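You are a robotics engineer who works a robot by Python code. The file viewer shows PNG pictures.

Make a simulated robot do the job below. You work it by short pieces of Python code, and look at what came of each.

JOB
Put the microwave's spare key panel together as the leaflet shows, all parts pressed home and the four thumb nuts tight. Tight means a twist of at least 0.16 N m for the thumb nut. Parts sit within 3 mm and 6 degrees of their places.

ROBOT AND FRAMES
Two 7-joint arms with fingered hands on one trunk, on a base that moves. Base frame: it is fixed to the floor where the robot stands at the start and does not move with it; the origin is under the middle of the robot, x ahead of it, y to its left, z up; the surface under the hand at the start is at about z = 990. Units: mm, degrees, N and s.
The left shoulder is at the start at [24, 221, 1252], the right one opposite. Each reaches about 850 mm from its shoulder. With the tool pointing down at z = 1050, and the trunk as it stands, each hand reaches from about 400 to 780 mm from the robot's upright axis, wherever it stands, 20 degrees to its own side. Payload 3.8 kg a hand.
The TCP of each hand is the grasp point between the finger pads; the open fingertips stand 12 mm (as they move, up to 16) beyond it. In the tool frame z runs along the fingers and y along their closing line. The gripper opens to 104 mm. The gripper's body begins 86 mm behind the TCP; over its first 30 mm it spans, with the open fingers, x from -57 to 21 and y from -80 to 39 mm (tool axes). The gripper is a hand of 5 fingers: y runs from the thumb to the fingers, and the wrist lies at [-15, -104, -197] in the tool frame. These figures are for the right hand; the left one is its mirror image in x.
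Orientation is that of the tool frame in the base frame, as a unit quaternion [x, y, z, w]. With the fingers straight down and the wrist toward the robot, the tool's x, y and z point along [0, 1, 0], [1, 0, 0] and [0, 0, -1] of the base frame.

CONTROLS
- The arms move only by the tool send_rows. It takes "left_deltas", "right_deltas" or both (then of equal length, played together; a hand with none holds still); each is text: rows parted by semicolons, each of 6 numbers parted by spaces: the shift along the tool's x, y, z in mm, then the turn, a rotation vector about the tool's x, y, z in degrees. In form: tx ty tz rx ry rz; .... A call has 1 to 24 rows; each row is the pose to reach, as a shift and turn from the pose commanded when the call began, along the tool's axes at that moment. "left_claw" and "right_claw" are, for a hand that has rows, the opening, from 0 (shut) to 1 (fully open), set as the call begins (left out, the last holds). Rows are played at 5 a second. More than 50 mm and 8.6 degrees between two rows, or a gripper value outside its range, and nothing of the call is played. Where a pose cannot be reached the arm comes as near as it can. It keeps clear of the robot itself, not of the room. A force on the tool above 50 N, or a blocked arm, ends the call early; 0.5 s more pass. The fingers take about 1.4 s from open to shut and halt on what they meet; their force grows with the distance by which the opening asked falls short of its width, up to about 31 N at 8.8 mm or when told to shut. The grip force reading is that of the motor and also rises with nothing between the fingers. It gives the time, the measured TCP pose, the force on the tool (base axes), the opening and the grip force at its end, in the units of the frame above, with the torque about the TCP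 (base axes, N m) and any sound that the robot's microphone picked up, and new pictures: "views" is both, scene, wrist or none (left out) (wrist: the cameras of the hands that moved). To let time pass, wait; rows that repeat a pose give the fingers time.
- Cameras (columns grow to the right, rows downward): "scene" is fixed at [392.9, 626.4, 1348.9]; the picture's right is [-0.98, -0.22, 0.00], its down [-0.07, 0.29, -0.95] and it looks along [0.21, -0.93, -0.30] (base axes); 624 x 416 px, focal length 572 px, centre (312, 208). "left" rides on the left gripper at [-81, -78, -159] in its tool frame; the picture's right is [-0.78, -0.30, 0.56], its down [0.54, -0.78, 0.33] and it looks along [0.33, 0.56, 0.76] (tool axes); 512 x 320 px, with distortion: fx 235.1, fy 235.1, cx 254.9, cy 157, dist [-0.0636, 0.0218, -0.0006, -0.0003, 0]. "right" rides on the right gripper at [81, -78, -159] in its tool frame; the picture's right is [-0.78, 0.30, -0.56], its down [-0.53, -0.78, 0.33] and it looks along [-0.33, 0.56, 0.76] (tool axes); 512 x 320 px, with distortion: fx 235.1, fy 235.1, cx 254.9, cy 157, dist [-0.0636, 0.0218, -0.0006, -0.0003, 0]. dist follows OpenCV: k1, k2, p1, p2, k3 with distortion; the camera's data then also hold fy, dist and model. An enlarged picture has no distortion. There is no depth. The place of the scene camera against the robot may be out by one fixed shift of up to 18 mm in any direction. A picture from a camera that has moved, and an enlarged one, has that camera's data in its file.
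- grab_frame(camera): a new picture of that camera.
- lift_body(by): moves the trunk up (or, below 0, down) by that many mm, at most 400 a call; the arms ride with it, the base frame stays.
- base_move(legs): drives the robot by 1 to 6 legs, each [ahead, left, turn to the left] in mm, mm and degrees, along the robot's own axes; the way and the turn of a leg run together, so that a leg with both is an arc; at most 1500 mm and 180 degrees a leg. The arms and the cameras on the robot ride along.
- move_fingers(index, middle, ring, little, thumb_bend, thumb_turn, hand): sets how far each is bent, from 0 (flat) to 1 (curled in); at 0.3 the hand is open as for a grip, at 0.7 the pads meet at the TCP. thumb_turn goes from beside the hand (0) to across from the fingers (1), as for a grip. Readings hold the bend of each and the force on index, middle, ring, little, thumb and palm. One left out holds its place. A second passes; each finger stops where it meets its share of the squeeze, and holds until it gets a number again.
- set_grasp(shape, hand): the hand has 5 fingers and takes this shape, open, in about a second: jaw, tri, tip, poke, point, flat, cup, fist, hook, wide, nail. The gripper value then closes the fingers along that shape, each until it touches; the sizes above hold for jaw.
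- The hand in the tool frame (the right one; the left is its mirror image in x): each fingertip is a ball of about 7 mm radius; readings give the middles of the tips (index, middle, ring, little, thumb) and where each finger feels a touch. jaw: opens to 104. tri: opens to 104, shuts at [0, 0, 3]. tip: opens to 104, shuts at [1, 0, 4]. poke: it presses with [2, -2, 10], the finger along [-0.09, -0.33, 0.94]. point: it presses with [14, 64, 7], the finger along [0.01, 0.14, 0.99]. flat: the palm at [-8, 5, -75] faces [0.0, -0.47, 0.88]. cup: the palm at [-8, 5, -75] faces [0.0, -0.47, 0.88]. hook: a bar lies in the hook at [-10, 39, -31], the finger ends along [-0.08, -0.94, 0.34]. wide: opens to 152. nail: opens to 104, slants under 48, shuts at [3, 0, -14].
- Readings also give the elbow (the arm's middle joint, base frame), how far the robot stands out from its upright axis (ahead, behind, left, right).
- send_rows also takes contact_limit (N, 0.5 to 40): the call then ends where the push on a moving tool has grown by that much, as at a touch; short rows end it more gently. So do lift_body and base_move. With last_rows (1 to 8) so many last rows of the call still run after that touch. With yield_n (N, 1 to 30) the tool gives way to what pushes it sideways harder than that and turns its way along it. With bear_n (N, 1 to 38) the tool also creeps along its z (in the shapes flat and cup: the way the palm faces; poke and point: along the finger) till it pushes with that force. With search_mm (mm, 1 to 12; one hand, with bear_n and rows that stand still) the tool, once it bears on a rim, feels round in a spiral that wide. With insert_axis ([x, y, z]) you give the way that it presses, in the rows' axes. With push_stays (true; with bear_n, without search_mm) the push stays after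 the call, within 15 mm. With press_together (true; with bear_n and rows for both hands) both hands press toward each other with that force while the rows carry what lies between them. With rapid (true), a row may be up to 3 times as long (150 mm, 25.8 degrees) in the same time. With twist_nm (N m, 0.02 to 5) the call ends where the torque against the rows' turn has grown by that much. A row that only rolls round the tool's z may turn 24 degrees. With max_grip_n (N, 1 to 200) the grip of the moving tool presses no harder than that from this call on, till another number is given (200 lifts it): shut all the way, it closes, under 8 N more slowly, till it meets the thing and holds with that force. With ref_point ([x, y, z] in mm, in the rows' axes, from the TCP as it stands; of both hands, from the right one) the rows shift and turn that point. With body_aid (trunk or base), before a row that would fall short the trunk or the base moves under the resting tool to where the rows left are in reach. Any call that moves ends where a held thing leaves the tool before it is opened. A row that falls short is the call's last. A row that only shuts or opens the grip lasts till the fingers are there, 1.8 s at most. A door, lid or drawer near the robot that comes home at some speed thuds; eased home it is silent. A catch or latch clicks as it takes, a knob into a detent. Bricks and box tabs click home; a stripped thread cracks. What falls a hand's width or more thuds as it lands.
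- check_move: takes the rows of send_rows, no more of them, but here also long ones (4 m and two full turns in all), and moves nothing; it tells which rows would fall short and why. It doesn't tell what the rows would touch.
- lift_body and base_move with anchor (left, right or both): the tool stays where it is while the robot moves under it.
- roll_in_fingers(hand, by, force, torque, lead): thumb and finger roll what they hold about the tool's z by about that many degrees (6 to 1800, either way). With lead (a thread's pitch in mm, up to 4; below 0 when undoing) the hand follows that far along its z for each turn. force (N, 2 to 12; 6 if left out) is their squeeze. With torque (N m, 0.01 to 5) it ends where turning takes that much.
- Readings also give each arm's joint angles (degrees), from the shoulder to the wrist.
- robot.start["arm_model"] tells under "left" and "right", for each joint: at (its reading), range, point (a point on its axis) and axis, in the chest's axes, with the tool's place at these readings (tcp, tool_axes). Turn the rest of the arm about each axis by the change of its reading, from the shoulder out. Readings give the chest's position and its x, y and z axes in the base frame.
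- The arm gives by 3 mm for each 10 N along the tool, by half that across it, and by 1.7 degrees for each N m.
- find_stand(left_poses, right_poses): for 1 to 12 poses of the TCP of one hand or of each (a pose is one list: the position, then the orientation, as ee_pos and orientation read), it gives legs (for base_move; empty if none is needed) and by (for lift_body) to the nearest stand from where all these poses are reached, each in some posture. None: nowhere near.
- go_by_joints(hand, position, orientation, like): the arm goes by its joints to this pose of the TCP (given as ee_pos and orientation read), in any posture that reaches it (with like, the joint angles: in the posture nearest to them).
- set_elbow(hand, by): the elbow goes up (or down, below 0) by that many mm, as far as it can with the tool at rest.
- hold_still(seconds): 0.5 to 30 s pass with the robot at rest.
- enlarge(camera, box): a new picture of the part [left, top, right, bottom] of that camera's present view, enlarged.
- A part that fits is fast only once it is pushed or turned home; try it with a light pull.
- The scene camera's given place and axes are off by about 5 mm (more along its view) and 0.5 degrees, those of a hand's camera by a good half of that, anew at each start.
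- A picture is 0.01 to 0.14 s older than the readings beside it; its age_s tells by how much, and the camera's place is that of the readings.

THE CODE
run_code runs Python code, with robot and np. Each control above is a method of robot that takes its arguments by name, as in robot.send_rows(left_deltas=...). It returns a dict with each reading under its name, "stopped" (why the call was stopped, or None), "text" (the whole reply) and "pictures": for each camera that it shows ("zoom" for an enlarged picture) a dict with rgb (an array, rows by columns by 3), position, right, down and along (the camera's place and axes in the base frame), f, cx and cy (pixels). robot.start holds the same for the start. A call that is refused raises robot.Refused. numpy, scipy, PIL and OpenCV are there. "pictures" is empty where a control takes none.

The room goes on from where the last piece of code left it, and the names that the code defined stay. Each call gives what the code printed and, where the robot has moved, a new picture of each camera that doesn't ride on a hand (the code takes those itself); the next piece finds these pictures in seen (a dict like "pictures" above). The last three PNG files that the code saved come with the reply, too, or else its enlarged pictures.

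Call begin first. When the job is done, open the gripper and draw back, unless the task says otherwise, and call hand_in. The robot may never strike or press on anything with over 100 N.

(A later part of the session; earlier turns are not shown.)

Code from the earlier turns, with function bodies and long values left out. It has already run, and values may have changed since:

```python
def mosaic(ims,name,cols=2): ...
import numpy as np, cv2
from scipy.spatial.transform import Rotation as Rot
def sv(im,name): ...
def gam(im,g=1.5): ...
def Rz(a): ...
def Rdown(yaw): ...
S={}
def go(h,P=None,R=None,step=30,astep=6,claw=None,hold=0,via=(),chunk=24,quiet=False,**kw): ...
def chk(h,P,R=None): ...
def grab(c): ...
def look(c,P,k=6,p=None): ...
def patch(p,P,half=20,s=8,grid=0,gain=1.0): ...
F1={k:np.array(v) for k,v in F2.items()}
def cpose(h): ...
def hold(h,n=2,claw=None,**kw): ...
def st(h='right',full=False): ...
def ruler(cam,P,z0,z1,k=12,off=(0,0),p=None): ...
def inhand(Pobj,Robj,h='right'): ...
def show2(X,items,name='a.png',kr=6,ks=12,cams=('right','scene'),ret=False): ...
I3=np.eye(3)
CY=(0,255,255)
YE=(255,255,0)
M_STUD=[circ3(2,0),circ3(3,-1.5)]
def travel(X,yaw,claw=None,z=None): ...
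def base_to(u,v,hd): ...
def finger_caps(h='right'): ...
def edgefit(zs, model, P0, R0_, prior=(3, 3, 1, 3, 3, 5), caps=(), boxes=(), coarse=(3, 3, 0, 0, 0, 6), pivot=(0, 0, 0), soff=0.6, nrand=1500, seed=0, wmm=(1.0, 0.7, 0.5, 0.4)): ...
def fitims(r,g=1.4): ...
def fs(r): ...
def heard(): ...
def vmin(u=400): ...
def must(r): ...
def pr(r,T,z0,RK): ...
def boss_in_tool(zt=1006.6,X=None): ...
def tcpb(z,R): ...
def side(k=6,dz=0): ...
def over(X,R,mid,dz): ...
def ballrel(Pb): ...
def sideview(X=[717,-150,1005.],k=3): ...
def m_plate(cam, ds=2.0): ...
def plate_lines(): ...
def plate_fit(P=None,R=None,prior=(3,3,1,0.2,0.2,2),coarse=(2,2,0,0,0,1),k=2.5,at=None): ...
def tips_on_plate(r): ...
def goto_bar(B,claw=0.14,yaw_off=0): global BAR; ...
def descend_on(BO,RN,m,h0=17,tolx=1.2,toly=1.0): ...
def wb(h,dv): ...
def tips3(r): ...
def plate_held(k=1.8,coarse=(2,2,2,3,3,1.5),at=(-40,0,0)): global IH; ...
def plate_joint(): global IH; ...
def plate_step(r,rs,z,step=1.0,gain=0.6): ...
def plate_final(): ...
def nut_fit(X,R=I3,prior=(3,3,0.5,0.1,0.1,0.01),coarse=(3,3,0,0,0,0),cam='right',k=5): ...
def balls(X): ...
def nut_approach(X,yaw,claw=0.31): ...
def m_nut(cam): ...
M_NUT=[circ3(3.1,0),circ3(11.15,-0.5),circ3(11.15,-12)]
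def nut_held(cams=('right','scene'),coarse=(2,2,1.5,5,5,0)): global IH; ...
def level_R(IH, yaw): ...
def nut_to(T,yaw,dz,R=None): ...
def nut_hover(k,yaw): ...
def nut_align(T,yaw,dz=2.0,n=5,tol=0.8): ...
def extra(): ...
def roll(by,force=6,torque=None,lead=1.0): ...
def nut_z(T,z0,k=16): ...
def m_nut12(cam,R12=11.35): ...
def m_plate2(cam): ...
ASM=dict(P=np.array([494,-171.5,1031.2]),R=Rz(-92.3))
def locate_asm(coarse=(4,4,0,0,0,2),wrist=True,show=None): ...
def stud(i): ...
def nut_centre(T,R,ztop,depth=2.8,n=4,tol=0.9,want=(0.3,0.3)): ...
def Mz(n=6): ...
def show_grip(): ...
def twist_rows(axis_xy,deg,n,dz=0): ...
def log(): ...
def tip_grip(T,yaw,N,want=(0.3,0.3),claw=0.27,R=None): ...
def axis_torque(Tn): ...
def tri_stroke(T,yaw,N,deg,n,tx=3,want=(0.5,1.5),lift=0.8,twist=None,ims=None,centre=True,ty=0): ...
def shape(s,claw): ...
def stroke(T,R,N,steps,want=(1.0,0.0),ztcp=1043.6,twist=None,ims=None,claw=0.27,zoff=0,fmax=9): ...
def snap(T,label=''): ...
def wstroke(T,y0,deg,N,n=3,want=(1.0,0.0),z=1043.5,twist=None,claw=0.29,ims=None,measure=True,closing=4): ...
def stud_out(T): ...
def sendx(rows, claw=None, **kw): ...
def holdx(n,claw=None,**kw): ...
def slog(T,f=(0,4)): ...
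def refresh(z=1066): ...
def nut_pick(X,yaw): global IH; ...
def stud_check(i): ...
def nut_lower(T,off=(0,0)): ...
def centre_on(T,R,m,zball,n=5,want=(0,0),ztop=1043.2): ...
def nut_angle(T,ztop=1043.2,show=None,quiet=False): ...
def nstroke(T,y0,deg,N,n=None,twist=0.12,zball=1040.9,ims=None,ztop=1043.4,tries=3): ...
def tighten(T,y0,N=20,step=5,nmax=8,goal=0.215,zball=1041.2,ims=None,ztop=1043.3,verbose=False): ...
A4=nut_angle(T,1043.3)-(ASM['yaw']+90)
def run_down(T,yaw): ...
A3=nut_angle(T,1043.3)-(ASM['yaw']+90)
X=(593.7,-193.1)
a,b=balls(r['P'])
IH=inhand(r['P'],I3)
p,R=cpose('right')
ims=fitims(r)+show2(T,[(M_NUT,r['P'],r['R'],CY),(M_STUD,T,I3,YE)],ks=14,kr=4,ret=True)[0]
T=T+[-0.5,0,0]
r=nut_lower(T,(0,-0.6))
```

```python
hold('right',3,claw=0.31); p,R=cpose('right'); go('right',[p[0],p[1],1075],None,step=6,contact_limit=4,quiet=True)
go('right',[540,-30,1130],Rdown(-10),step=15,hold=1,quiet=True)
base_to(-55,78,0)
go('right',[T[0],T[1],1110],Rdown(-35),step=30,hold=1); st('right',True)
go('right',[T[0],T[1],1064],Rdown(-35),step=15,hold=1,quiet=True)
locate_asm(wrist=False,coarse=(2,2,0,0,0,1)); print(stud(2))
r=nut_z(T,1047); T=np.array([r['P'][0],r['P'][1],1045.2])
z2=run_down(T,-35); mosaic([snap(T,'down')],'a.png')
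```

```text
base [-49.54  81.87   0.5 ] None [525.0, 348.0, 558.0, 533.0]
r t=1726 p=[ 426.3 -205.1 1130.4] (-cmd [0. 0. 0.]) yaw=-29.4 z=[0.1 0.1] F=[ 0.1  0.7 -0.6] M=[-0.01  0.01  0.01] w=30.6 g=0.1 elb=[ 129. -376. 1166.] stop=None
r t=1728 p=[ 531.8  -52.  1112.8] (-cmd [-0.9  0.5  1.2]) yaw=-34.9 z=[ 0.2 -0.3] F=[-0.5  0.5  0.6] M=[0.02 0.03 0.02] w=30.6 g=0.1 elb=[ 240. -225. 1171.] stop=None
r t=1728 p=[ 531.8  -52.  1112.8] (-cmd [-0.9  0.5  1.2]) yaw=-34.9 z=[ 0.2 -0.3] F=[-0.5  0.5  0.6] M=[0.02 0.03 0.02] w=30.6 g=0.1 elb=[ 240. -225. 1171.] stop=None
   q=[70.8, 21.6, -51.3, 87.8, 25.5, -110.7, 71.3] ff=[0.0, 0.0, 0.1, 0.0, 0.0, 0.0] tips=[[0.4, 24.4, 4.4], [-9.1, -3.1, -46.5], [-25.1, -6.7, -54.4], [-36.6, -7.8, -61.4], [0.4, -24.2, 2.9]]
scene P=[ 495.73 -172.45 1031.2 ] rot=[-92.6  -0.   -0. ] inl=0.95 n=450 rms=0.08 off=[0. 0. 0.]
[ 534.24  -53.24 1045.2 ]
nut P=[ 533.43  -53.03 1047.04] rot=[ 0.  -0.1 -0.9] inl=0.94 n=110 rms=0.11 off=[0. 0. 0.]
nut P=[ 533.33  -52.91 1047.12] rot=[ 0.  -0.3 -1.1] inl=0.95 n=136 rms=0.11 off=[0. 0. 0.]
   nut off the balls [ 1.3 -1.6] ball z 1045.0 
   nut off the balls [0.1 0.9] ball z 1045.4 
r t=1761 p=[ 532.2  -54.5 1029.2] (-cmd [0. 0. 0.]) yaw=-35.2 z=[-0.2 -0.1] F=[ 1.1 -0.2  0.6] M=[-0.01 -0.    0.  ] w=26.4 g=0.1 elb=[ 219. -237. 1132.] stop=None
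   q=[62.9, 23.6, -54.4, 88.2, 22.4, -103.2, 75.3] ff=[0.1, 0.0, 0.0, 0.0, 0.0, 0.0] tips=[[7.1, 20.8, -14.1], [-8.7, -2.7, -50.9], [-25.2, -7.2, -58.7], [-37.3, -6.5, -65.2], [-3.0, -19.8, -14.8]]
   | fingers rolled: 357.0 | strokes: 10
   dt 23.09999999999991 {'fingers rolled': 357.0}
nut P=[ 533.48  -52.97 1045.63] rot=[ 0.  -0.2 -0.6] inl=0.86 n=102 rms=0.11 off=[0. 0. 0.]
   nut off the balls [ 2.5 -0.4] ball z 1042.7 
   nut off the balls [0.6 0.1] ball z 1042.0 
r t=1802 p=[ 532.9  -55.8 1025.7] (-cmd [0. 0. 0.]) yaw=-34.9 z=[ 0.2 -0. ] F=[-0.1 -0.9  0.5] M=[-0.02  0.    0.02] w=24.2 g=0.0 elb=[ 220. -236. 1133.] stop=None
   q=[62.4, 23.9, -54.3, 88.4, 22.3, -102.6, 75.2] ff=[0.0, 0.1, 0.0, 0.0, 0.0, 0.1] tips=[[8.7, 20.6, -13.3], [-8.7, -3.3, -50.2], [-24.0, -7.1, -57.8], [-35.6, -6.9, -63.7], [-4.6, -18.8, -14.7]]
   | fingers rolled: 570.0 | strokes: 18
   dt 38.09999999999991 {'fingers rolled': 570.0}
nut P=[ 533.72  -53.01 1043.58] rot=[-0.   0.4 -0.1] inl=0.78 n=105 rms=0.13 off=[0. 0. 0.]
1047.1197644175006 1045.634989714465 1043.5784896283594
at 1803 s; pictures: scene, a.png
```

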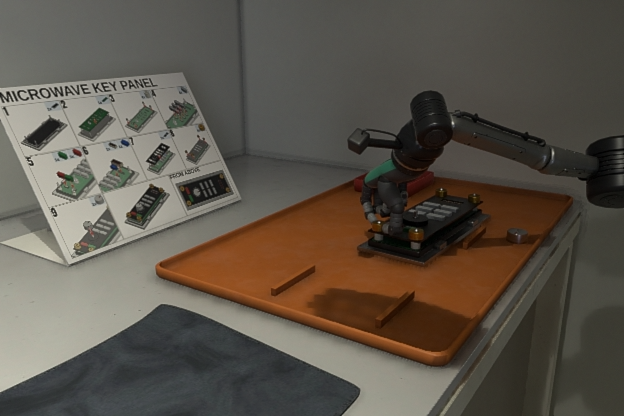

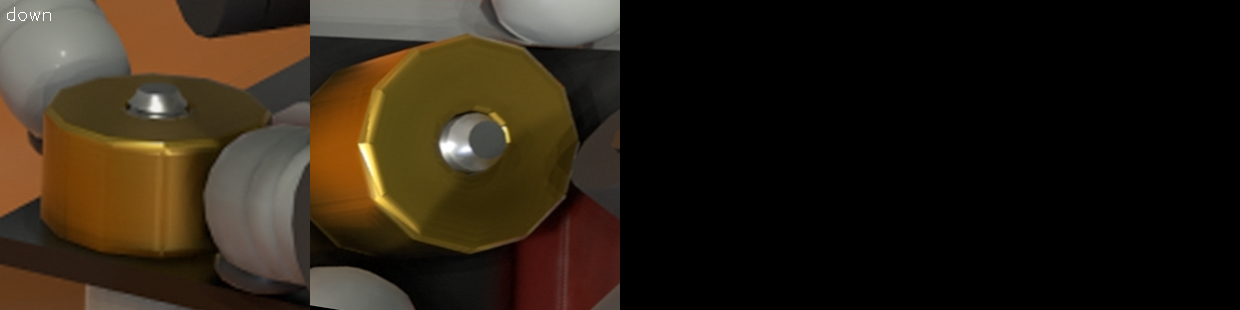

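```python
print([l for l in S['text'].split('\n') if 'allow' in l]); print(chk('right',(533,-53,1026),Rdown(-60))[:200].split('\n')[0])
for k in range(5):
    ims=[]; tq=tighten(T,-24,N=19,ims=ims,zball=1042.0,nmax=7,goal=0.225)
    if max(tq+[0])>0.225 or heard(): break
mosaic(ims[-8:],'a.png')
```

```text
["right joints allow a turn about the tool's z of: [80.0, -150.0]"]
every row is in reach
   nut off the balls [1.8 0.5] ball z 1040.9 
   nut off the balls [1.1 1.3] ball z 1042.1 
 t=1808.4 yaw=-24 Tq=0.011 Ft=[-0.7  0.3 -0.6] g=8.6 w=18.0 ff=[8.2, 8.5] tips=[[2.6, 17.2, -13.9], [3.0, -15.5, -15.2]] touch=[[3.4, 12.0, -12.3], [2.0, -11.9, -14.1]] give=[-0.9 -0.3 -0.2] [ 0.2 -0.1  0.2]  
    5: -0.004 [-0.] [-0.1  2.1  1.2] 
    10: -0.006 [-0.01] [1.1 1.8 0.5] 
    15: 0.001 [0.] [1.8 0.5 0.5] 
    20: 0.020 [0.02] [1.9 0.6 0.8] 
    25: 0.017 [0.02] [ 2.7 -0.7 -0.4] 
    30: 0.039 [0.04] [2.4 0.  0.2] 
    35: -0.010 [-0.01] [ 2.3 -0.9  0.2] 
 t=1814.7 yaw=-59 Tq=-0.010 Ft=[ 2.3 -0.9  0.2] g=12.7 w=17.5 ff=[7.5, 8.4] tips=[[4.1, 15.6, -12.6], [2.9, -16.9, -15.2]] touch=[[3.0, 11.4, -12.7], [2.5, -11.2, -13.9]] give=[ 0.   0.6 -0.8] [ 0.2 -0.3 -0.1]  
==> wrist 35 nut 0.6 -> 28.9, cw 1.7 (mod 30) []
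   nut off the balls [1.8 0.7] ball z 1043.2 
   nut off the balls [ 0.2 -0.1] ball z 1042.7 
 t=1823.0 yaw=-24 Tq=0.020 Ft=[-2.2  0.8 -2.4] g=19.1 w=14.5 ff=[18.7, 18.0] tips=[[2.3, 16.0, -12.9], [5.6, -16.5, -15.4]] touch=[[2.6, 10.8, -8.8], [3.0, -11.6, -10.5]] give=[-1.   0.5 -0.7] [0.3 0.  0.1]  
    5: 0.010 [0.01] [-2.5  0.9 -3.5] 
    10: 0.030 [0.03] [ 0.4  2.6 -0.9] 
    15: -0.006 [-0.01] [-1.   1.7 -1.2] 
    20: 0.021 [0.02] [-1.8  1.2 -2.4] 
    25: 0.024 [0.02] [-0.6  1.6 -2.8] 
    30: 0.033 [0.03] [-0.1  1.2 -3.1] 
    35: 0.003 [0.] [ 1.6  1.3 -2.8] 
 t=1828.2 yaw=-59 Tq=0.003 Ft=[ 1.6  1.3 -2.8] g=18.9 w=15.2 ff=[19.2, 17.3] tips=[[3.4, 15.3, -12.4], [2.8, -17.0, -14.6]] touch=[[2.6, 10.6, -8.3], [2.1, -11.5, -12.8]] give=[ 0.2  0.1 -1.9] [ 0.1  0.3 -0.2]  
==> wrist 35 nut 28.6 -> 24.9, cw 3.6 (mod 30) []
   nut off the balls [ 0.7 -0.8] ball z 1042.3 
 t=1835.2 yaw=-24 Tq=-0.011 Ft=[ 0.2  3.  -2.1] g=19.1 w=16.5 ff=[17.5, 15.0] tips=[[2.2, 16.0, -12.8], [3.6, -16.8, -14.9]] touch=[[2.3, 11.1, -9.5], [1.6, -12.0, -11.6]] give=[-0.4  0.9 -0.3] [-0.1  0.1  0.2]  
    5: 0.030 [0.03] [ 0.8  3.4 -3.6] 
    10: 0.027 [0.03] [ 1.4  1.9 -2.3] 
    15: 0.021 [0.02] [-1.2  1.1 -0.2] 
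    20: 0.019 [0.02] [ 1.5  1.9 -2.7] 
    25: 0.016 [0.02] [ 1.4  1.2 -1.7] 
    30: 0.029 [0.03] [ 1.9  1.9 -3.4] 
    35: 0.024 [0.02] [ 1.3  0.6 -1.7] 
 t=1840.1 yaw=-59 Tq=0.024 Ft=[ 1.3  0.6 -1.7] g=18.8 w=16.5 ff=[16.5, 17.0] tips=[[2.2, 16.0, -12.8], [3.3, -17.5, -14.4]] touch=[[1.9, 10.9, -9.0], [2.7, -12.1, -11.6]] give=[ 0.4  1.8 -0.2] [-0.1  0.1 -0.2]  
==> wrist 35 nut 24.9 -> 20.7, cw 4.2 (mod 30) []
   nut off the balls [1.  0.6] ball z 1042.0 
 t=1847.0 yaw=-24 Tq=0.018 Ft=[ 0.7  2.  -1.9] g=19.3 w=17.1 ff=[19.0, 16.9] tips=[[2.7, 17.2, -12.7], [2.3, -17.6, -14.8]] touch=[[2.3, 11.5, -8.6], [1.6, -11.3, -12.0]] give=[-1.4 -0.2 -0.2] [-0.2  0.1  0.1]  
    5: 0.001 [0.] [-0.1  3.6 -2.1] 
    10: 0.050 [0.05] [ 0.2  0.  -1.6] 
    15: 0.052 [0.05] [ 0.1  0.5 -0.9] 
    20: 0.073 [0.07] [-0.8  2.5 -1.5] 
    25: 0.107 [0.11] [-1.2 -0.8 -1.6] 
    30: 0.075 [0.07] [ 2.2  1.  -0.7] 
    35: -0.008 [-0.01] [-3.9 -0.5 -2.3] 
 t=1852.2 yaw=-59 Tq=-0.008 Ft=[-3.9 -0.5 -2.3] g=19.1 w=16.2 ff=[18.1, 18.9] tips=[[6.0, 14.8, -12.7], [2.9, -16.7, -15.0]] touch=[[4.9, 11.3, -8.8], [4.3, -12.0, -11.3]] give=[-1.6  1.3 -1.6] [ 0.1 -0.3 -0. ]  
==> wrist 35 nut 20.9 -> 22.9, cw -2.0 (mod 30) []
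   nut off the balls [-0.2 -1.1] ball z 1040.9 
 t=1860.5 yaw=-24 Tq=0.004 Ft=[ 0.9  1.6 -1.1] g=18.6 w=16.5 ff=[19.1, 17.8] tips=[[2.2, 15.0, -13.2], [2.2, -17.0, -15.0]] touch=[[1.1, 10.7, -8.5], [1.6, -12.1, -11.3]] give=[0.9 1.4 0.4] [ 0.2  0.3 -0.2]  
    5: 0.110 [0.11] [ 2.   2.5 -1.4] 
    10: 0.109 [0.11] [ 1.8  2.4 -1.7] 
    15: 0.137 [0.14] [ 2.4  0.9 -1.3] 
    20: 0.132 [0.13] [ 1.2  0.2 -2. ] 
    25: 0.144 [0.15 0.12 0.16 0.14] [ 1.2  0.6 -1.9] 
    30: 0.163 [0.2  0.12 0.15 0.19] [1.4 0.6 0.5] 
    35: 0.185 [0.19 0.19 0.18 0.17] [-1.  -1.8  1.1] 
 t=1870.4 yaw=-58 Tq=0.172 Ft=[-2.4 -2.1  0.5] g=18.6 w=15.6 ff=[16.8, 20.5] tips=[[2.7, 14.6, -12.9], [2.9, -16.8, -13.8]] touch=[[3.6, 9.8, -9.2], [2.9, -11.7, -11.4]] give=[ 0.4  1.2 -0.3] [-0.1 -0.3 -0.6]  
==> wrist 35 nut 23.0 -> 25.4, cw -2.3 (mod 30) []
at 1872 s; pictures: scene, a.png
```

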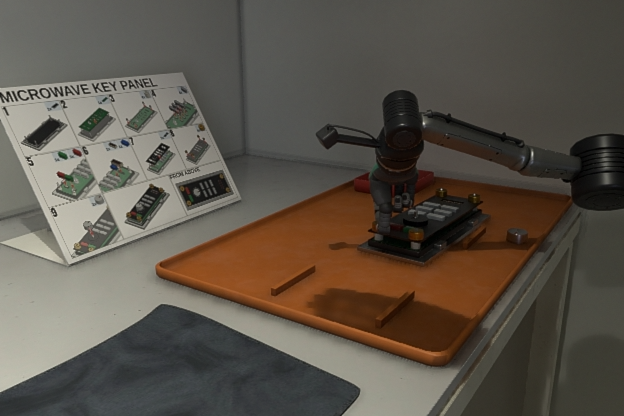

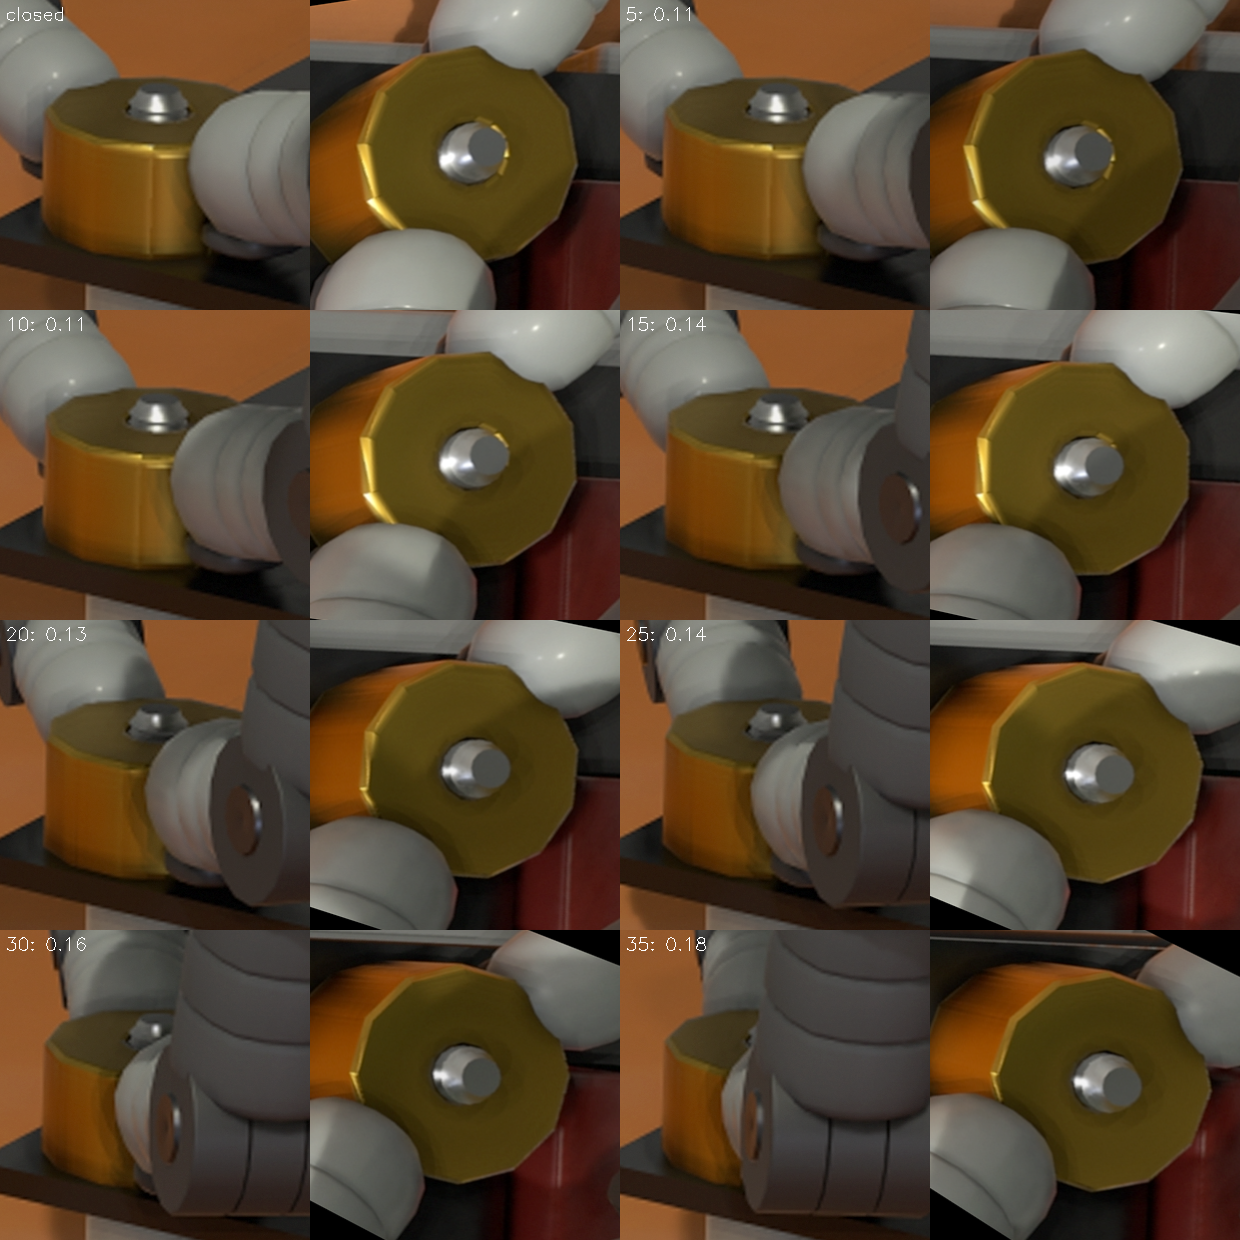

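```python
for k in range(2):
    ims=[]; tq=tighten(T,-24,N=22,ims=ims,zball=1042.3,nmax=7,goal=0.225)
    if max(tq+[0])>0.225 or heard(): break
mosaic(ims[-8:],'a.png')
```

```text
nut off the balls [0.9 0.6] ball z 1042.8 
 t=1877.5 yaw=-24 Tq=-0.024 Ft=[ 0.1  2.1 -2.1] g=21.7 w=15.8 ff=[20.6, 18.9] tips=[[2.8, 15.8, -13.0], [1.7, -17.1, -15.0]] touch=[[2.8, 11.2, -10.6], [2.0, -12.5, -12.3]] give=[-0.5  0.2 -0.5] [ 0.  0. -0.]  
    5: 0.103 [0.1] [ 0.6  1.  -1.2] 
    10: 0.138 [0.14] [ 2.   2.3 -1.8] 
    15: 0.177 [0.19 0.16 0.17 0.18] [ 2.2  1.6 -1.7] 
    20: 0.198 [0.18 0.2  0.2  0.2 ] [-1.8 -0.6 -1. ] 
    25: 0.155 [0.21 0.1  0.11 0.2 ] [-2.2  0.2 -0.4] 
    30: 0.165 [0.22 0.15 0.12 0.17] [-4.9 -0.2  0.3] 
    35: 0.190 [0.17 0.22 0.2  0.18] [-6.1 -0.1 -0.3] 
 t=1890.2 yaw=-59 Tq=0.177 Ft=[-5.6 -0.4 -1.5] g=21.4 w=15.0 ff=[18.8, 21.9] tips=[[3.5, 14.7, -13.6], [1.8, -17.3, -15.4]] touch=[[4.5, 11.4, -9.3], [3.7, -12.1, -10.2]] give=[-2.1  1.6 -1. ] [ 0.2  0.3 -0.4]  
==> wrist 35 nut 25.2 -> 12.7, cw 12.5 (mod 30) []
   nut off the balls [ 2.4 -1.4] ball z 1041.8 
   nut off the balls [-0.5 -1.8] ball z 1042.6 
   nut off the balls [2.9 2.3] ball z 1042.1 
   nut off the balls [-1.5 -0.2] ball z 1042.2 
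   nut off the balls [0.6 0.9] ball z 1041.3 
 t=1901.4 yaw=-24 Tq=0.023 Ft=[ 0.4  1.7 -1.2] g=22.1 w=16.9 ff=[20.5, 18.4] tips=[[3.9, 15.6, -12.8], [1.8, -16.6, -15.6]] touch=[[1.8, 10.6, -9.2], [0.9, -10.8, -10.5]] give=[-0.2  0.1  0.6] [0.1 0.1 0. ]  
    5: 0.126 [0.13] [ 1.4  2.2 -1.7] 
    10: 0.136 [0.14] [ 2.5  1.5 -2.2] 
    15: 0.166 [0.21 0.18 0.1  0.18] [ 2.4  2.4 -1.4] 
    20: 0.255 [0.29 0.24 0.26 0.23] [ 0.4  2.3 -2. ] 
 t=1907.5 yaw=-44 Tq=0.226 Ft=[-0.2  2.2 -1.3] g=21.8 w=16.4 ff=[20.7, 19.0] tips=[[3.9, 15.6, -12.8], [2.3, -17.6, -14.4]] touch=[[0.2, 10.6, -8.7], [2.0, -12.3, -11.2]] give=[-0.6  1.2  0.1] [ 0.   0.3 -0.5]  
==> wrist 20 nut 12.3 -> 10.3, cw 2.0 (mod 30) []
at 1909 s; pictures: scene, a.png
```

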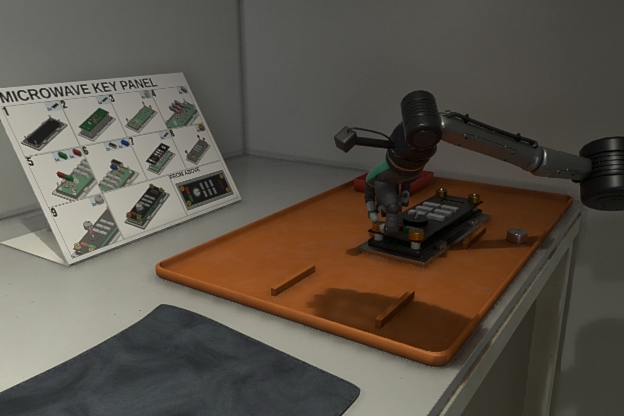

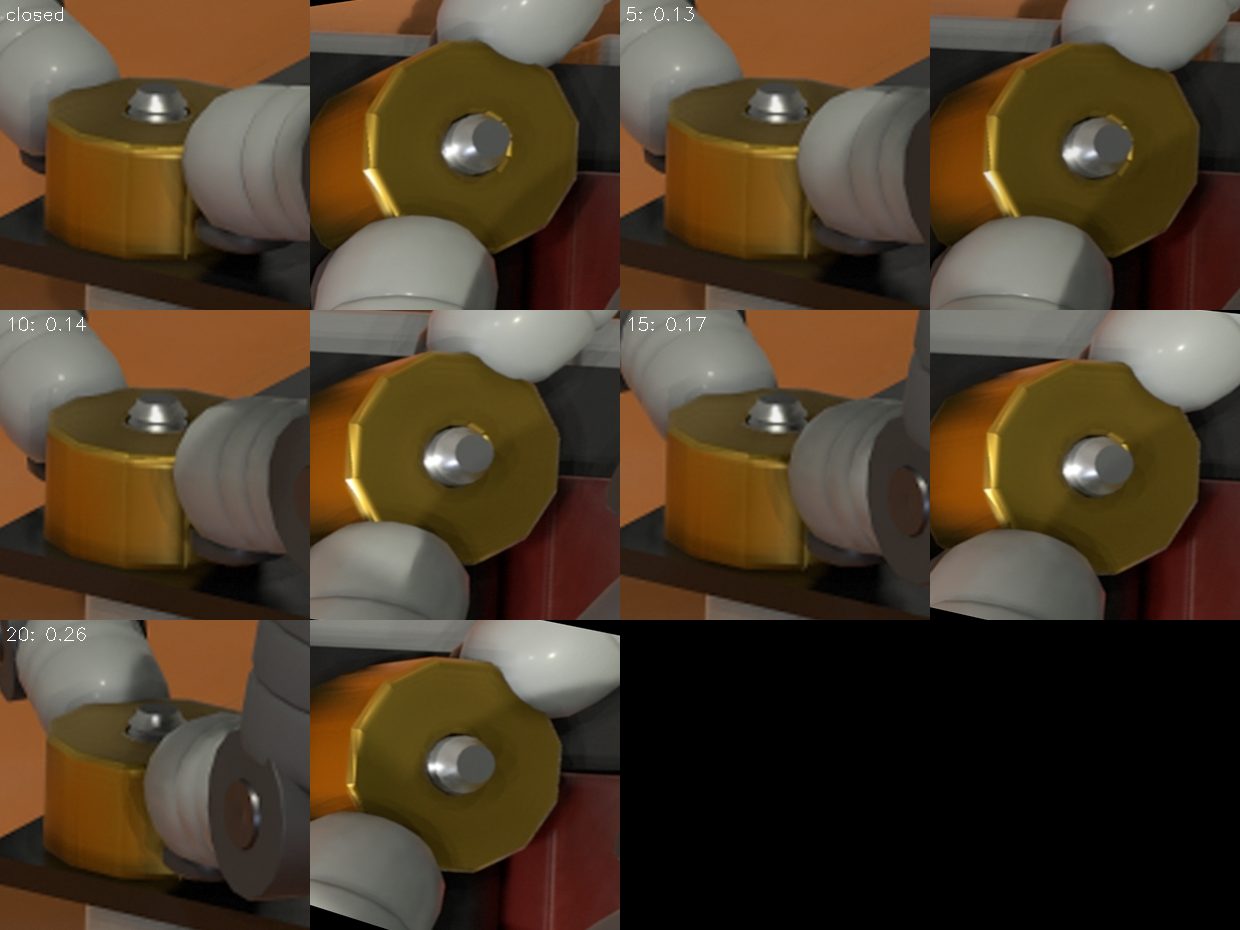

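```python
refresh(1050); go('right',[T[0],T[1],1058],Rdown(-30),step=6,astep=8,hold=1,quiet=True)
locate_asm(wrist=False,coarse=(2,2,0,0,0,1)); A2=nut_angle(T,1043.3)-(ASM['yaw']+90); print(A2)
NT={2:T.copy()}
T=stud(1); go('right',[T[0],T[1],1062],Rdown(50),step=10,astep=8,hold=1,quiet=True)
r=nut_z(T,1043.2); T=np.array([r['P'][0],r['P'][1],1045.2]); NT[1]=T.copy(); print(nut_angle(T)-(ASM['yaw']+90))
for k in range(3):
    ims=[]; tq=tighten(T,55,N=22,ims=ims,zball=1042.3,nmax=7,goal=0.225)
    if max(tq+[0])>0.225 or heard(): break
mosaic(ims[-8:],'a.png')
```

```text
scene P=[ 495.64 -172.24 1031.2 ] rot=[-92.6  -0.   -0. ] inl=0.95 n=460 rms=0.08 off=[0. 0. 0.]
  nut angle 10.3 amp 0.13 n 176 res 0.029
12.954420423155462
nut P=[ 467.55  -49.93 1043.26] rot=[-0.   0.1 -0.9] inl=0.83 n=136 rms=0.10 off=[0. 0. 0.]
  nut angle 5.3 amp 0.13 n 161 res 0.028
7.913371718989251
   nut off the balls [-0.2 -1.2] ball z 1042.6 
 t=1921.1 yaw=55 Tq=0.051 Ft=[ 0.5  0.5 -1.5] g=18.6 w=16.6 ff=[17.9, 18.1] tips=[[4.3, 15.8, -13.2], [3.3, -17.6, -15.2]] touch=[[1.7, 10.5, -7.6], [1.4, -11.7, -10.1]] give=[-0.3 -0.1 -0.3] [-0.   0.2  0. ]  
    5: 0.185 [0.17 0.17 0.19 0.21] [ 2.   0.1 -1.9] 
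    10: 0.272 [0.27 0.28 0.3  0.23] [ 2.2  0.9 -0.2] 
 t=1925.6 yaw=46 Tq=0.231 Ft=[ 0.8  0.2 -0.2] g=22.2 w=16.0 ff=[22.0, 22.4] tips=[[2.3, 15.5, -14.0], [0.2, -17.2, -14.3]] touch=[[-1.1, 11.1, -7.5], [-0.9, -12.1, -10.5]] give=[ 1.   1.  -1.1] [ 0.1  0.2 -0.6]  
==> wrist 10 nut 4.4 -> 4.5, cw -0.2 (mod 30) []
at 1927 s; pictures: scene, a.png
```

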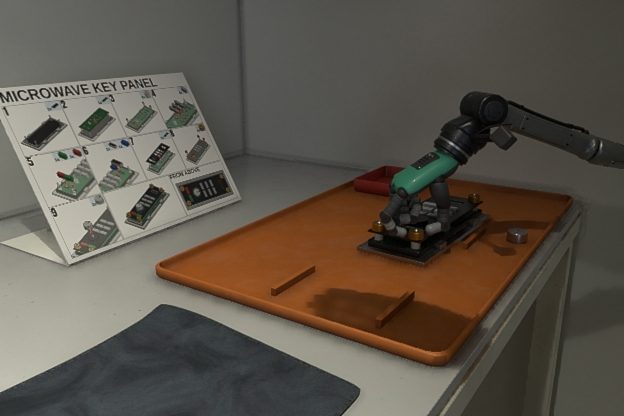

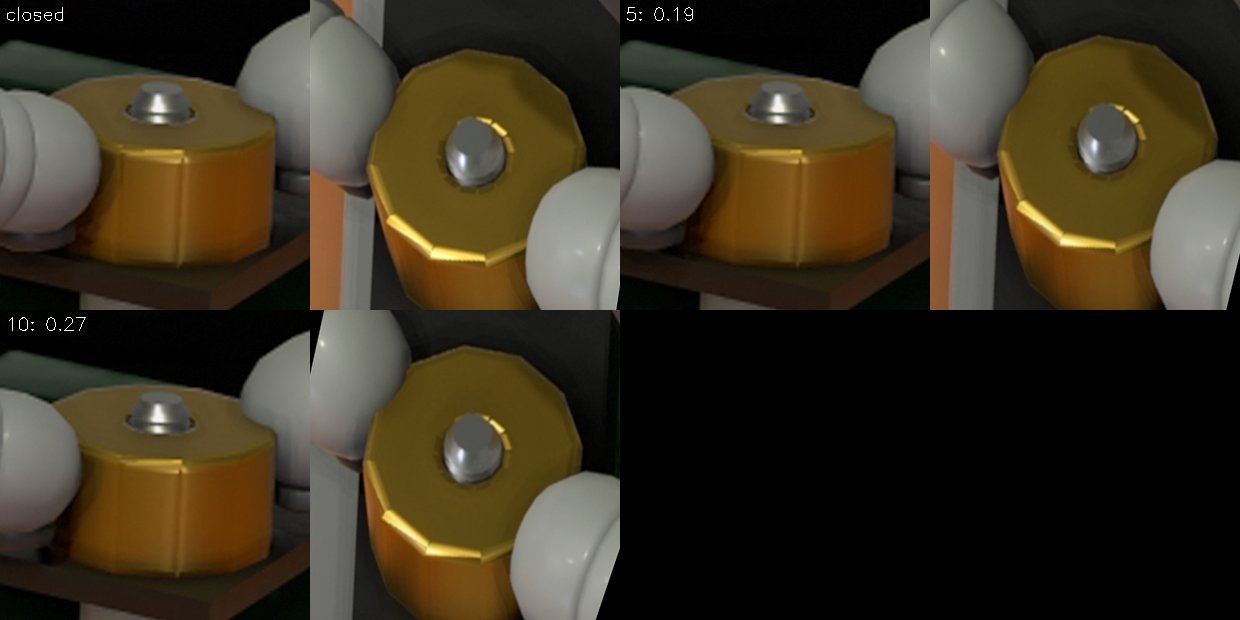

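```python
refresh(1050); go('right',[T[0],T[1],1062],Rdown(45),step=6,astep=8,hold=1,quiet=True)
A1=nut_angle(T)-(ASM['yaw']+90); print(A1,A2,A3,A4)
shape('tip',0.5)
locate_asm(wrist=False,coarse=(2,2,0,0,0,1))
SH=ASM['P']+ASM['R']@[-55.7,0,0]; SH[2]=1052; print(SH)
p,R=cpose('right'); go('right',[p[0],p[1],1100],None,step=15,quiet=True)
go('right',[SH[0]+70,SH[1]-30,1095],Rdown(20),step=20,hold=2,quiet=True)
grab('right'); z=look('right',SH,8); ims=[cv2.resize(gam(z['rgb'],1.3),(624,390))]
pz=patch(z,SH,half=14,s=14,grid=5); ims.append(gam(pz[0] if isinstance(pz,tuple) else pz,1.3))
grab('scene'); ims.append(ruler('scene',SH,1038,1054,k=20))
KN=np.array([360,-222,1012.4])
go('right',[KN[0]+75,KN[1]-30,1085],Rdown(20),step=20,hold=2,quiet=True)
grab('right'); z=look('right',KN,5); ims.append(cv2.resize(gam(z['rgb'],1.3),(624,390)))
pz=patch(z,KN,half=26,s=8,grid=10); ims.append(gam(pz[0] if isinstance(pz,tuple) else pz,1.3))
grab('scene'); ims.append(ruler('scene',KN,993,1016,k=14))
mosaic(ims,'a.png')
```

```text
nut angle 4.9 amp 0.14 n 172 res 0.034
7.481991207282312 12.954420423155462 4.733149906094906 17.782788265715773
scene P=[ 495.66 -172.26 1031.2 ] rot=[-92.6  -0.   -0. ] inl=0.95 n=433 rms=0.08 off=[0. 0. 0.]
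[ 498.21 -116.62 1052.  ]
at 1938 s; pictures: scene, a.png
```

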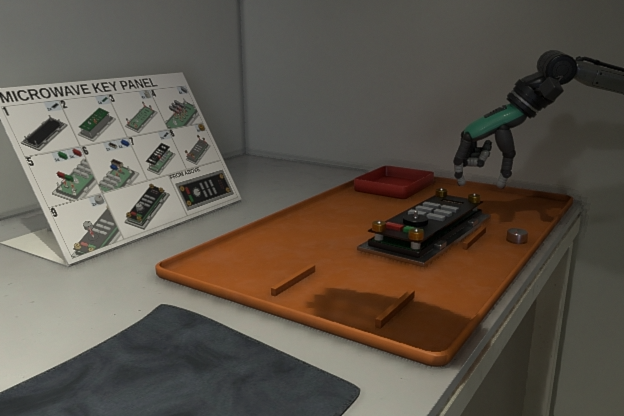

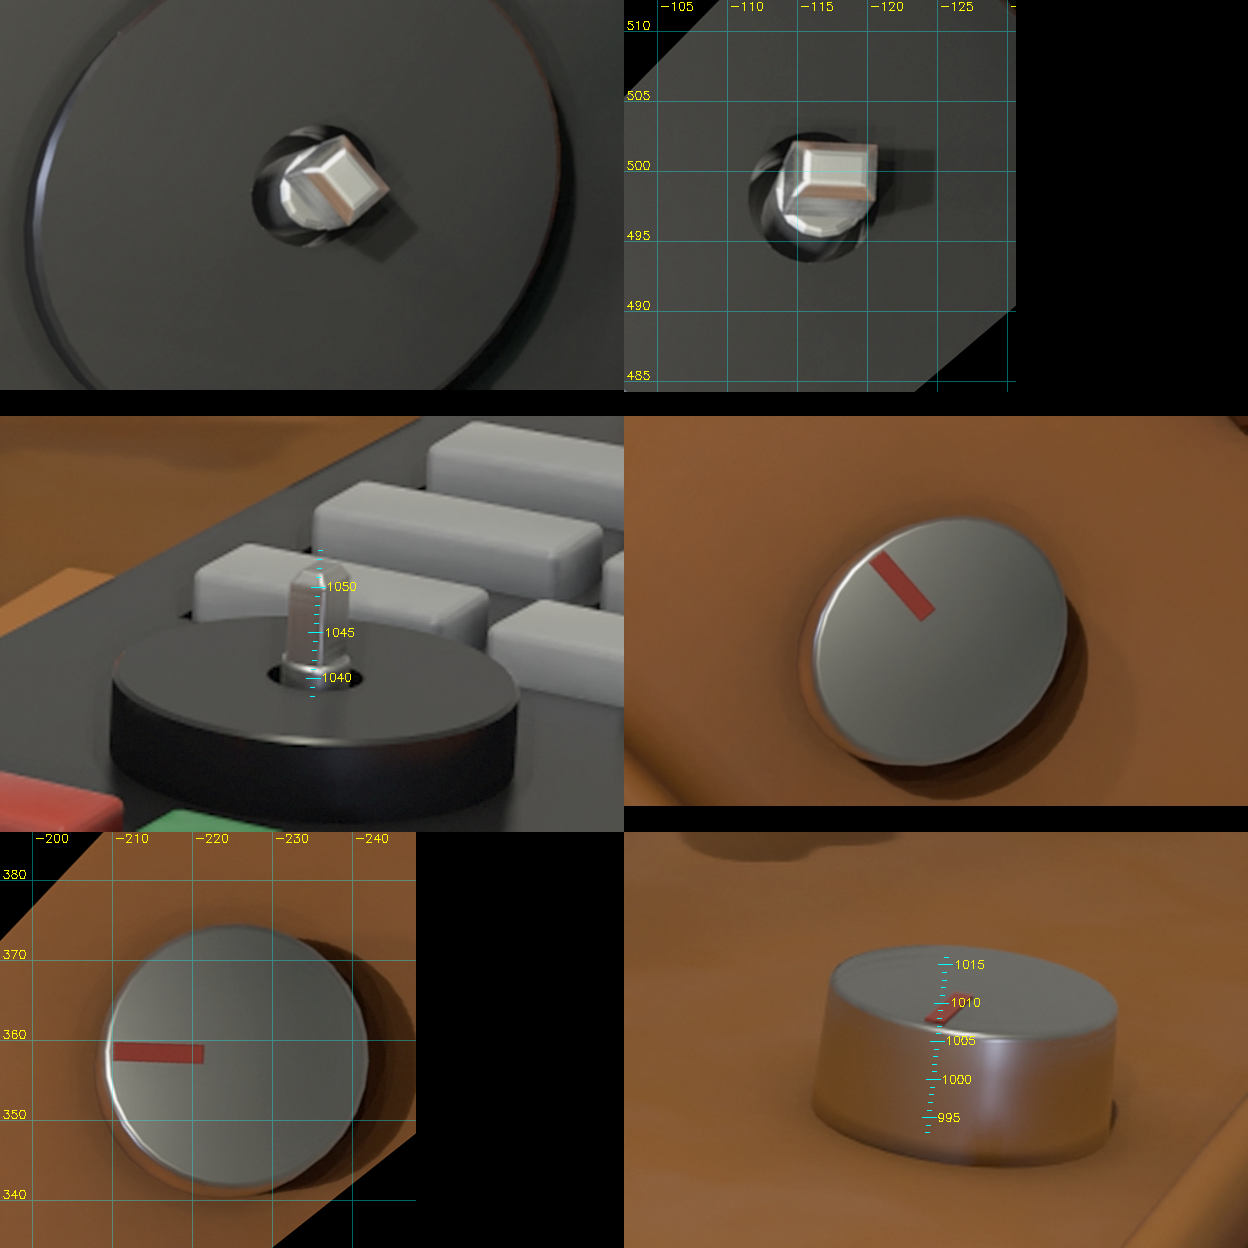

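```python
def mk_knob(rt,rb,h):
    def m(cam):
        c=np.arctan2(cam[1],cam[0]); out=[]
        for a in np.linspace(0,2*np.pi,72,endpoint=False):
            d=[-np.sin(a),np.cos(a),0]; vis=np.cos(a-c)*np.hypot(cam[0],cam[1])>rb*1.05
            if vis: out.append([rb*np.cos(a),rb*np.sin(a),-h+0.2,*d,1.0]); out.append([(rt-0.2)*np.cos(a),(rt-0.2)*np.sin(a),-0.2,*d,0.5])
            else: out.append([(rt-0.1)*np.cos(a),(rt-0.1)*np.sin(a),-0.2,*d,1.0])
        D=np.hypot(cam[0],cam[1])
        if D>rb*1.5:
            for s in (1,-1):
                a=c+s*np.arccos(rb/D)
                for t in np.linspace(0.1,0.9,10): r=rt+(rb-rt)*t; out.append([r*np.cos(a),r*np.sin(a),-h*t,0,0,1,1.0])
        for t in np.arange(4.5,15,0.7): out+= [[t,1.15,0.05,1,0,0,1.5],[t,-1.15,0.05,1,0,0,1.5]]
        return np.array(out)
    return m
zk=look('right',KN,5); zs_=look('scene',KN+[0,0,-8],12)
res=[]
for rt,rb in [(16.5,16.5),(16.5,17),(16.2,17),(17,17),(16.5,17.5),(16,17)]:
    for h in (14,15,16,17):
        r=edgefit([zk,zs_],mk_knob(rt,rb,h),np.array([358,-225.5,994.4+h]),Rz(88),prior=(3,3,1,0.05,0.05,5),coarse=None,wmm=(1.5,1.0,0.7,0.5,0.4),soff=1.0); res.append((r['inl'],rt,rb,h,r))
res.sort(key=lambda t:-t[0])
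for t in res[:5]: print(t[1:4],fs(t[4]))
mosaic(fitims(res[0][4]),'a.png')
for yw in (95,80,70,-40,-50,-60): print(yw,chk('right',(358,-225,1008),Rdown(yw))[:150].split('\n')[0])
```

```text
(17, 17, 17) P=[ 358.07 -225.66 1010.59] rot=[86.7  0.   0. ] inl=0.89 n=308 rms=0.11 off=[-0.76  0.03  0.49]
(16.5, 17.5, 17) P=[ 358.22 -225.93 1011.38] rot=[87.9  0.  -0. ] inl=0.89 n=306 rms=0.10 off=[-0.93  0.27 -0.03]
(17, 17, 16) P=[ 358.09 -225.67 1010.33] rot=[86.7  0.   0. ] inl=0.85 n=308 rms=0.12 off=[-0.7  -0.37  0.69]
(16.5, 17.5, 16) P=[ 358.29 -225.94 1011.08] rot=[88.2  0.  -0. ] inl=0.84 n=306 rms=0.10 off=[-0.9  -0.13  0.23]
(16.5, 17, 17) P=[ 358.02 -225.69 1012.29] rot=[87.5  0.   0. ] inl=0.83 n=306 rms=0.13 off=[-0.81  0.9  -0.83]
95 every row is in reach
80 every row is in reach
70 every row is in reach
-40 every row is in reach
-50 every row is in reach
-60 every row is in reach
at 1938 s; pictures: scene, a.png
```

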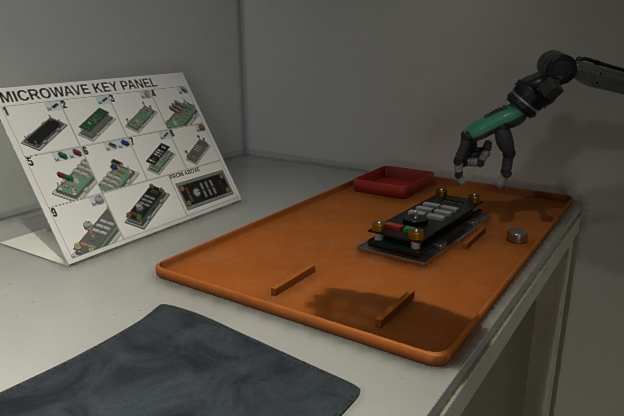

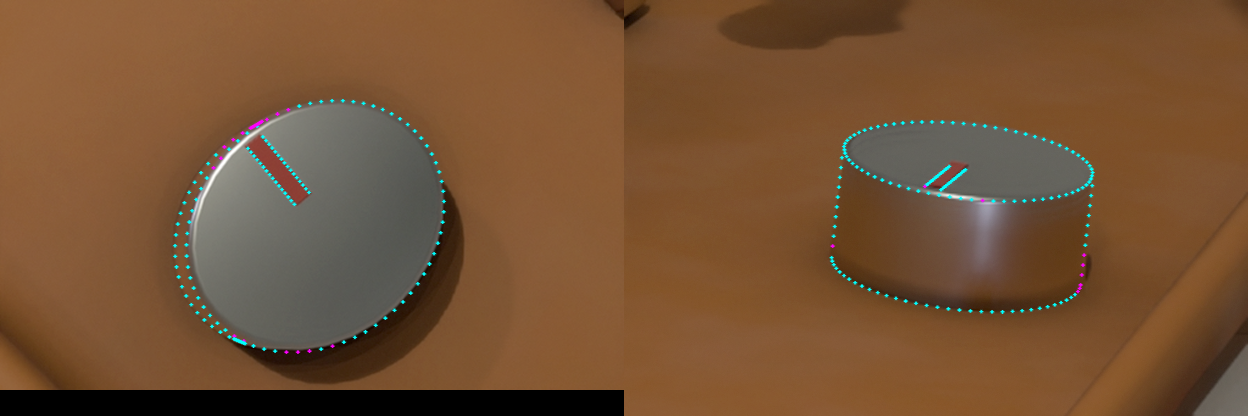

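```python
import inspect
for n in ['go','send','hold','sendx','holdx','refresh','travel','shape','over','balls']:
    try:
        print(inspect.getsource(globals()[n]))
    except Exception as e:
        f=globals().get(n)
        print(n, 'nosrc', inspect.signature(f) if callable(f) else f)
print(Rdown(0),Rdown(90))
```

```text
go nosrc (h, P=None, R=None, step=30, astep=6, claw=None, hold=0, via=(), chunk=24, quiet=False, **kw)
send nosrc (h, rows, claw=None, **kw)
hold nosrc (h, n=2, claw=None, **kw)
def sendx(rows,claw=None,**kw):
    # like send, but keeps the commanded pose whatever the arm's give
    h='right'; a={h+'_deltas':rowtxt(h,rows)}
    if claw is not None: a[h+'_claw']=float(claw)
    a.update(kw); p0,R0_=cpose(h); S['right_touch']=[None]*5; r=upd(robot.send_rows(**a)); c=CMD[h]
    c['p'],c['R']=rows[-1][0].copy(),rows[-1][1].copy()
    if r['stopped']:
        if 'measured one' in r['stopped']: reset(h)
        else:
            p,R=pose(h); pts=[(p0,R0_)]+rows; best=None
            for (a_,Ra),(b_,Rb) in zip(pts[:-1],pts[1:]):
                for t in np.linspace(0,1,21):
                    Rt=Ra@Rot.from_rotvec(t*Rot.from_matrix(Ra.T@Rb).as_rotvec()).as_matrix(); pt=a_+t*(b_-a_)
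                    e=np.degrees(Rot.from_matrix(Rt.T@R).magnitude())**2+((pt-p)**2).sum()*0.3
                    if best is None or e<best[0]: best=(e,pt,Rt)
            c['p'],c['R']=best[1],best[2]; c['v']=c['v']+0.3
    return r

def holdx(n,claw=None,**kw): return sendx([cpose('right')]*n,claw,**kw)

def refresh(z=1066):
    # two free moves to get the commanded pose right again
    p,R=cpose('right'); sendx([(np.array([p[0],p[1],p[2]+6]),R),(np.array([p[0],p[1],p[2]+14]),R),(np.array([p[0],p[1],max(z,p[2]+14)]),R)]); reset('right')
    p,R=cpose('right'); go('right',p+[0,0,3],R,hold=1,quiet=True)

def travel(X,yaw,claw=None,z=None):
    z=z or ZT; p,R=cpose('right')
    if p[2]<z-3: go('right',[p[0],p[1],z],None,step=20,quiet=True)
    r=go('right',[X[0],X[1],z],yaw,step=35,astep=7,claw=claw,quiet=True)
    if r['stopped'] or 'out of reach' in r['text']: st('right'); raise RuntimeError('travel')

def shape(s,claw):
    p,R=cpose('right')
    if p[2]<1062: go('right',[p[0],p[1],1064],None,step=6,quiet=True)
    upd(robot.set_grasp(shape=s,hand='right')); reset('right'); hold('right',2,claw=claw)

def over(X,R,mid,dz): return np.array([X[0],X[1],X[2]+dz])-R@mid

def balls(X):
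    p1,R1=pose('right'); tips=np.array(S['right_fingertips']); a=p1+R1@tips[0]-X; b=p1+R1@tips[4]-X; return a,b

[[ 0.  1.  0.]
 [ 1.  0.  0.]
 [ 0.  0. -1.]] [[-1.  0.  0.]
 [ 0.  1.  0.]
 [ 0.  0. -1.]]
at 1938 s; pictures: none, as the robot has not moved
```

```python
grab('scene'); grab('right')
a=gam(look('scene',np.array([430,-180,1020.]),3.2)['rgb'],1.4)
b=gam(look('right',np.array([430,-200,1020.]),1.2)['rgb'],1.2)
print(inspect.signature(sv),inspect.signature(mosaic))
from PIL import Image
Image.fromarray(a).save('a.png'); Image.fromarray(b).save('b.png')
import os; print([f for f in os.listdir('.') if f.endswith('.png')][:80])
```

```text
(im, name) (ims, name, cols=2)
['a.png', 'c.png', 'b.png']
at 1938 s; pictures: a.png, b.png
```

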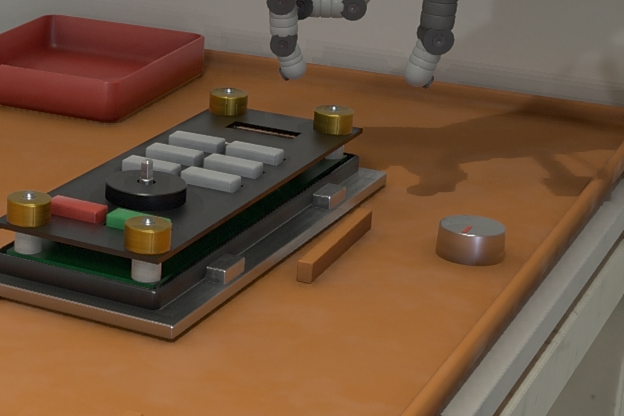

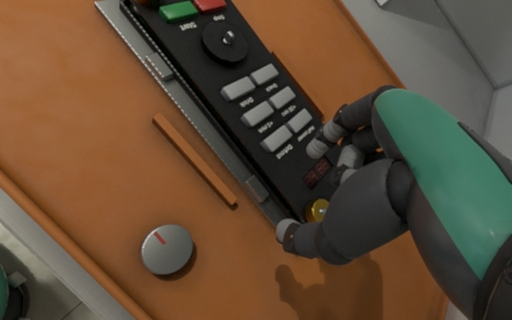

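```python
mK=mk_knob(16.7,17.3,17)
KN=np.array([358.1,-225.7,1011.3]); KY=87.5
def knob_fit(X,yaw,coarse=(3,3,0,0,0,5),cams=('right',),show=None,prior=(4,4,0.3,0.05,0.05,6)):
    zs=[]
    for c in cams: grab(c); zs.append(look(c,np.array(X)+[0,0,-6],3.5 if c=='right' else 10))
    r=edgefit(zs,mK,np.array(X,float),Rz(yaw),prior=prior,coarse=coarse,caps=finger_caps(),nrand=900)
    r['yaw']=Rot.from_matrix(r['R']).as_euler('ZYX',degrees=True)[0]
    if show is not None: show+=fitims(r)
    return r
travel(KN,80,claw=0.48)
R=Rdown(80); m=np.array([0.4,-0.4,3.3])
must(go('right',over(KN,R,m,25),R,step=20,hold=1,quiet=True))
ims=[]; r=knob_fit(KN,KY,show=ims); print(fs(r)); r2=knob_fit(KN,KY,cams=('scene',),show=ims); print(fs(r2))
print(balls(r['P']), vmin())
mosaic(ims,'a.png')
```

```text
P=[ 358.07 -225.06 1011.33] rot=[87.4 -0.   0. ] inl=0.96 n=156 rms=0.10 off=[0. 0. 0.]
P=[ 357.16 -225.13 1011.4 ] rot=[86.7  0.  -0. ] inl=0.92 n=160 rms=0.12 off=[0. 0. 0.]
(array([ 8.04, 30.84, 26.25]), array([ -3.76, -32.37,  27.59])) -484.63452047667994
at 1942 s; pictures: scene, a.png
```

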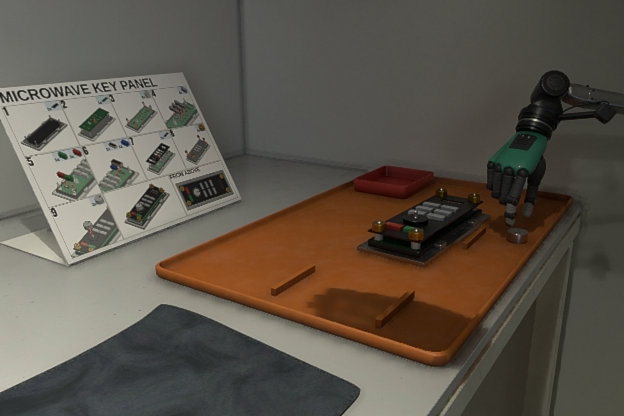

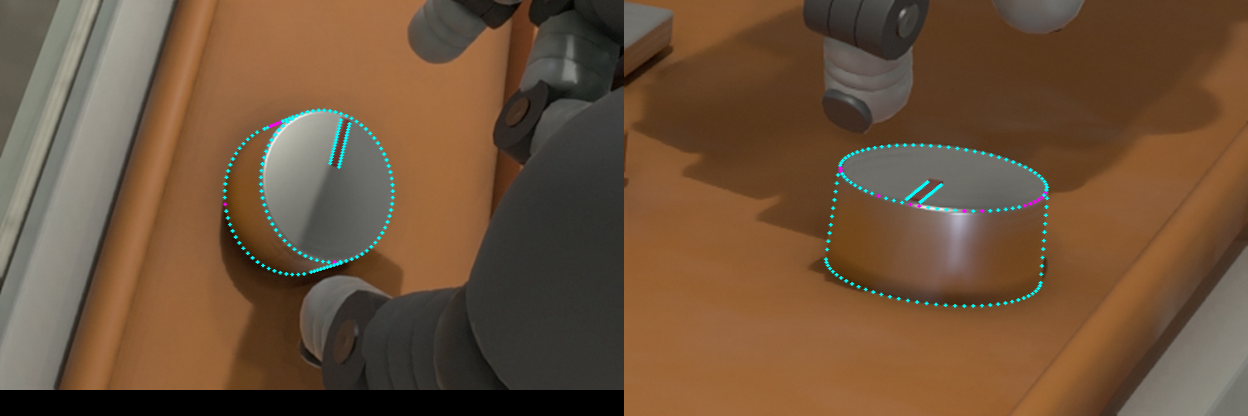

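```python
z1=robot.enlarge(camera='scene',box=[170,165,242,215])['pictures']['zoom']['rgb']
z2=robot.enlarge(camera='scene',box=[48,180,175,264])['pictures']['zoom']['rgb']
sv(gam(z1,1.3),'a.png'); sv(gam(z2,1.3),'b.png')
```

```text
at 1942 s; pictures: a.png, b.png
```

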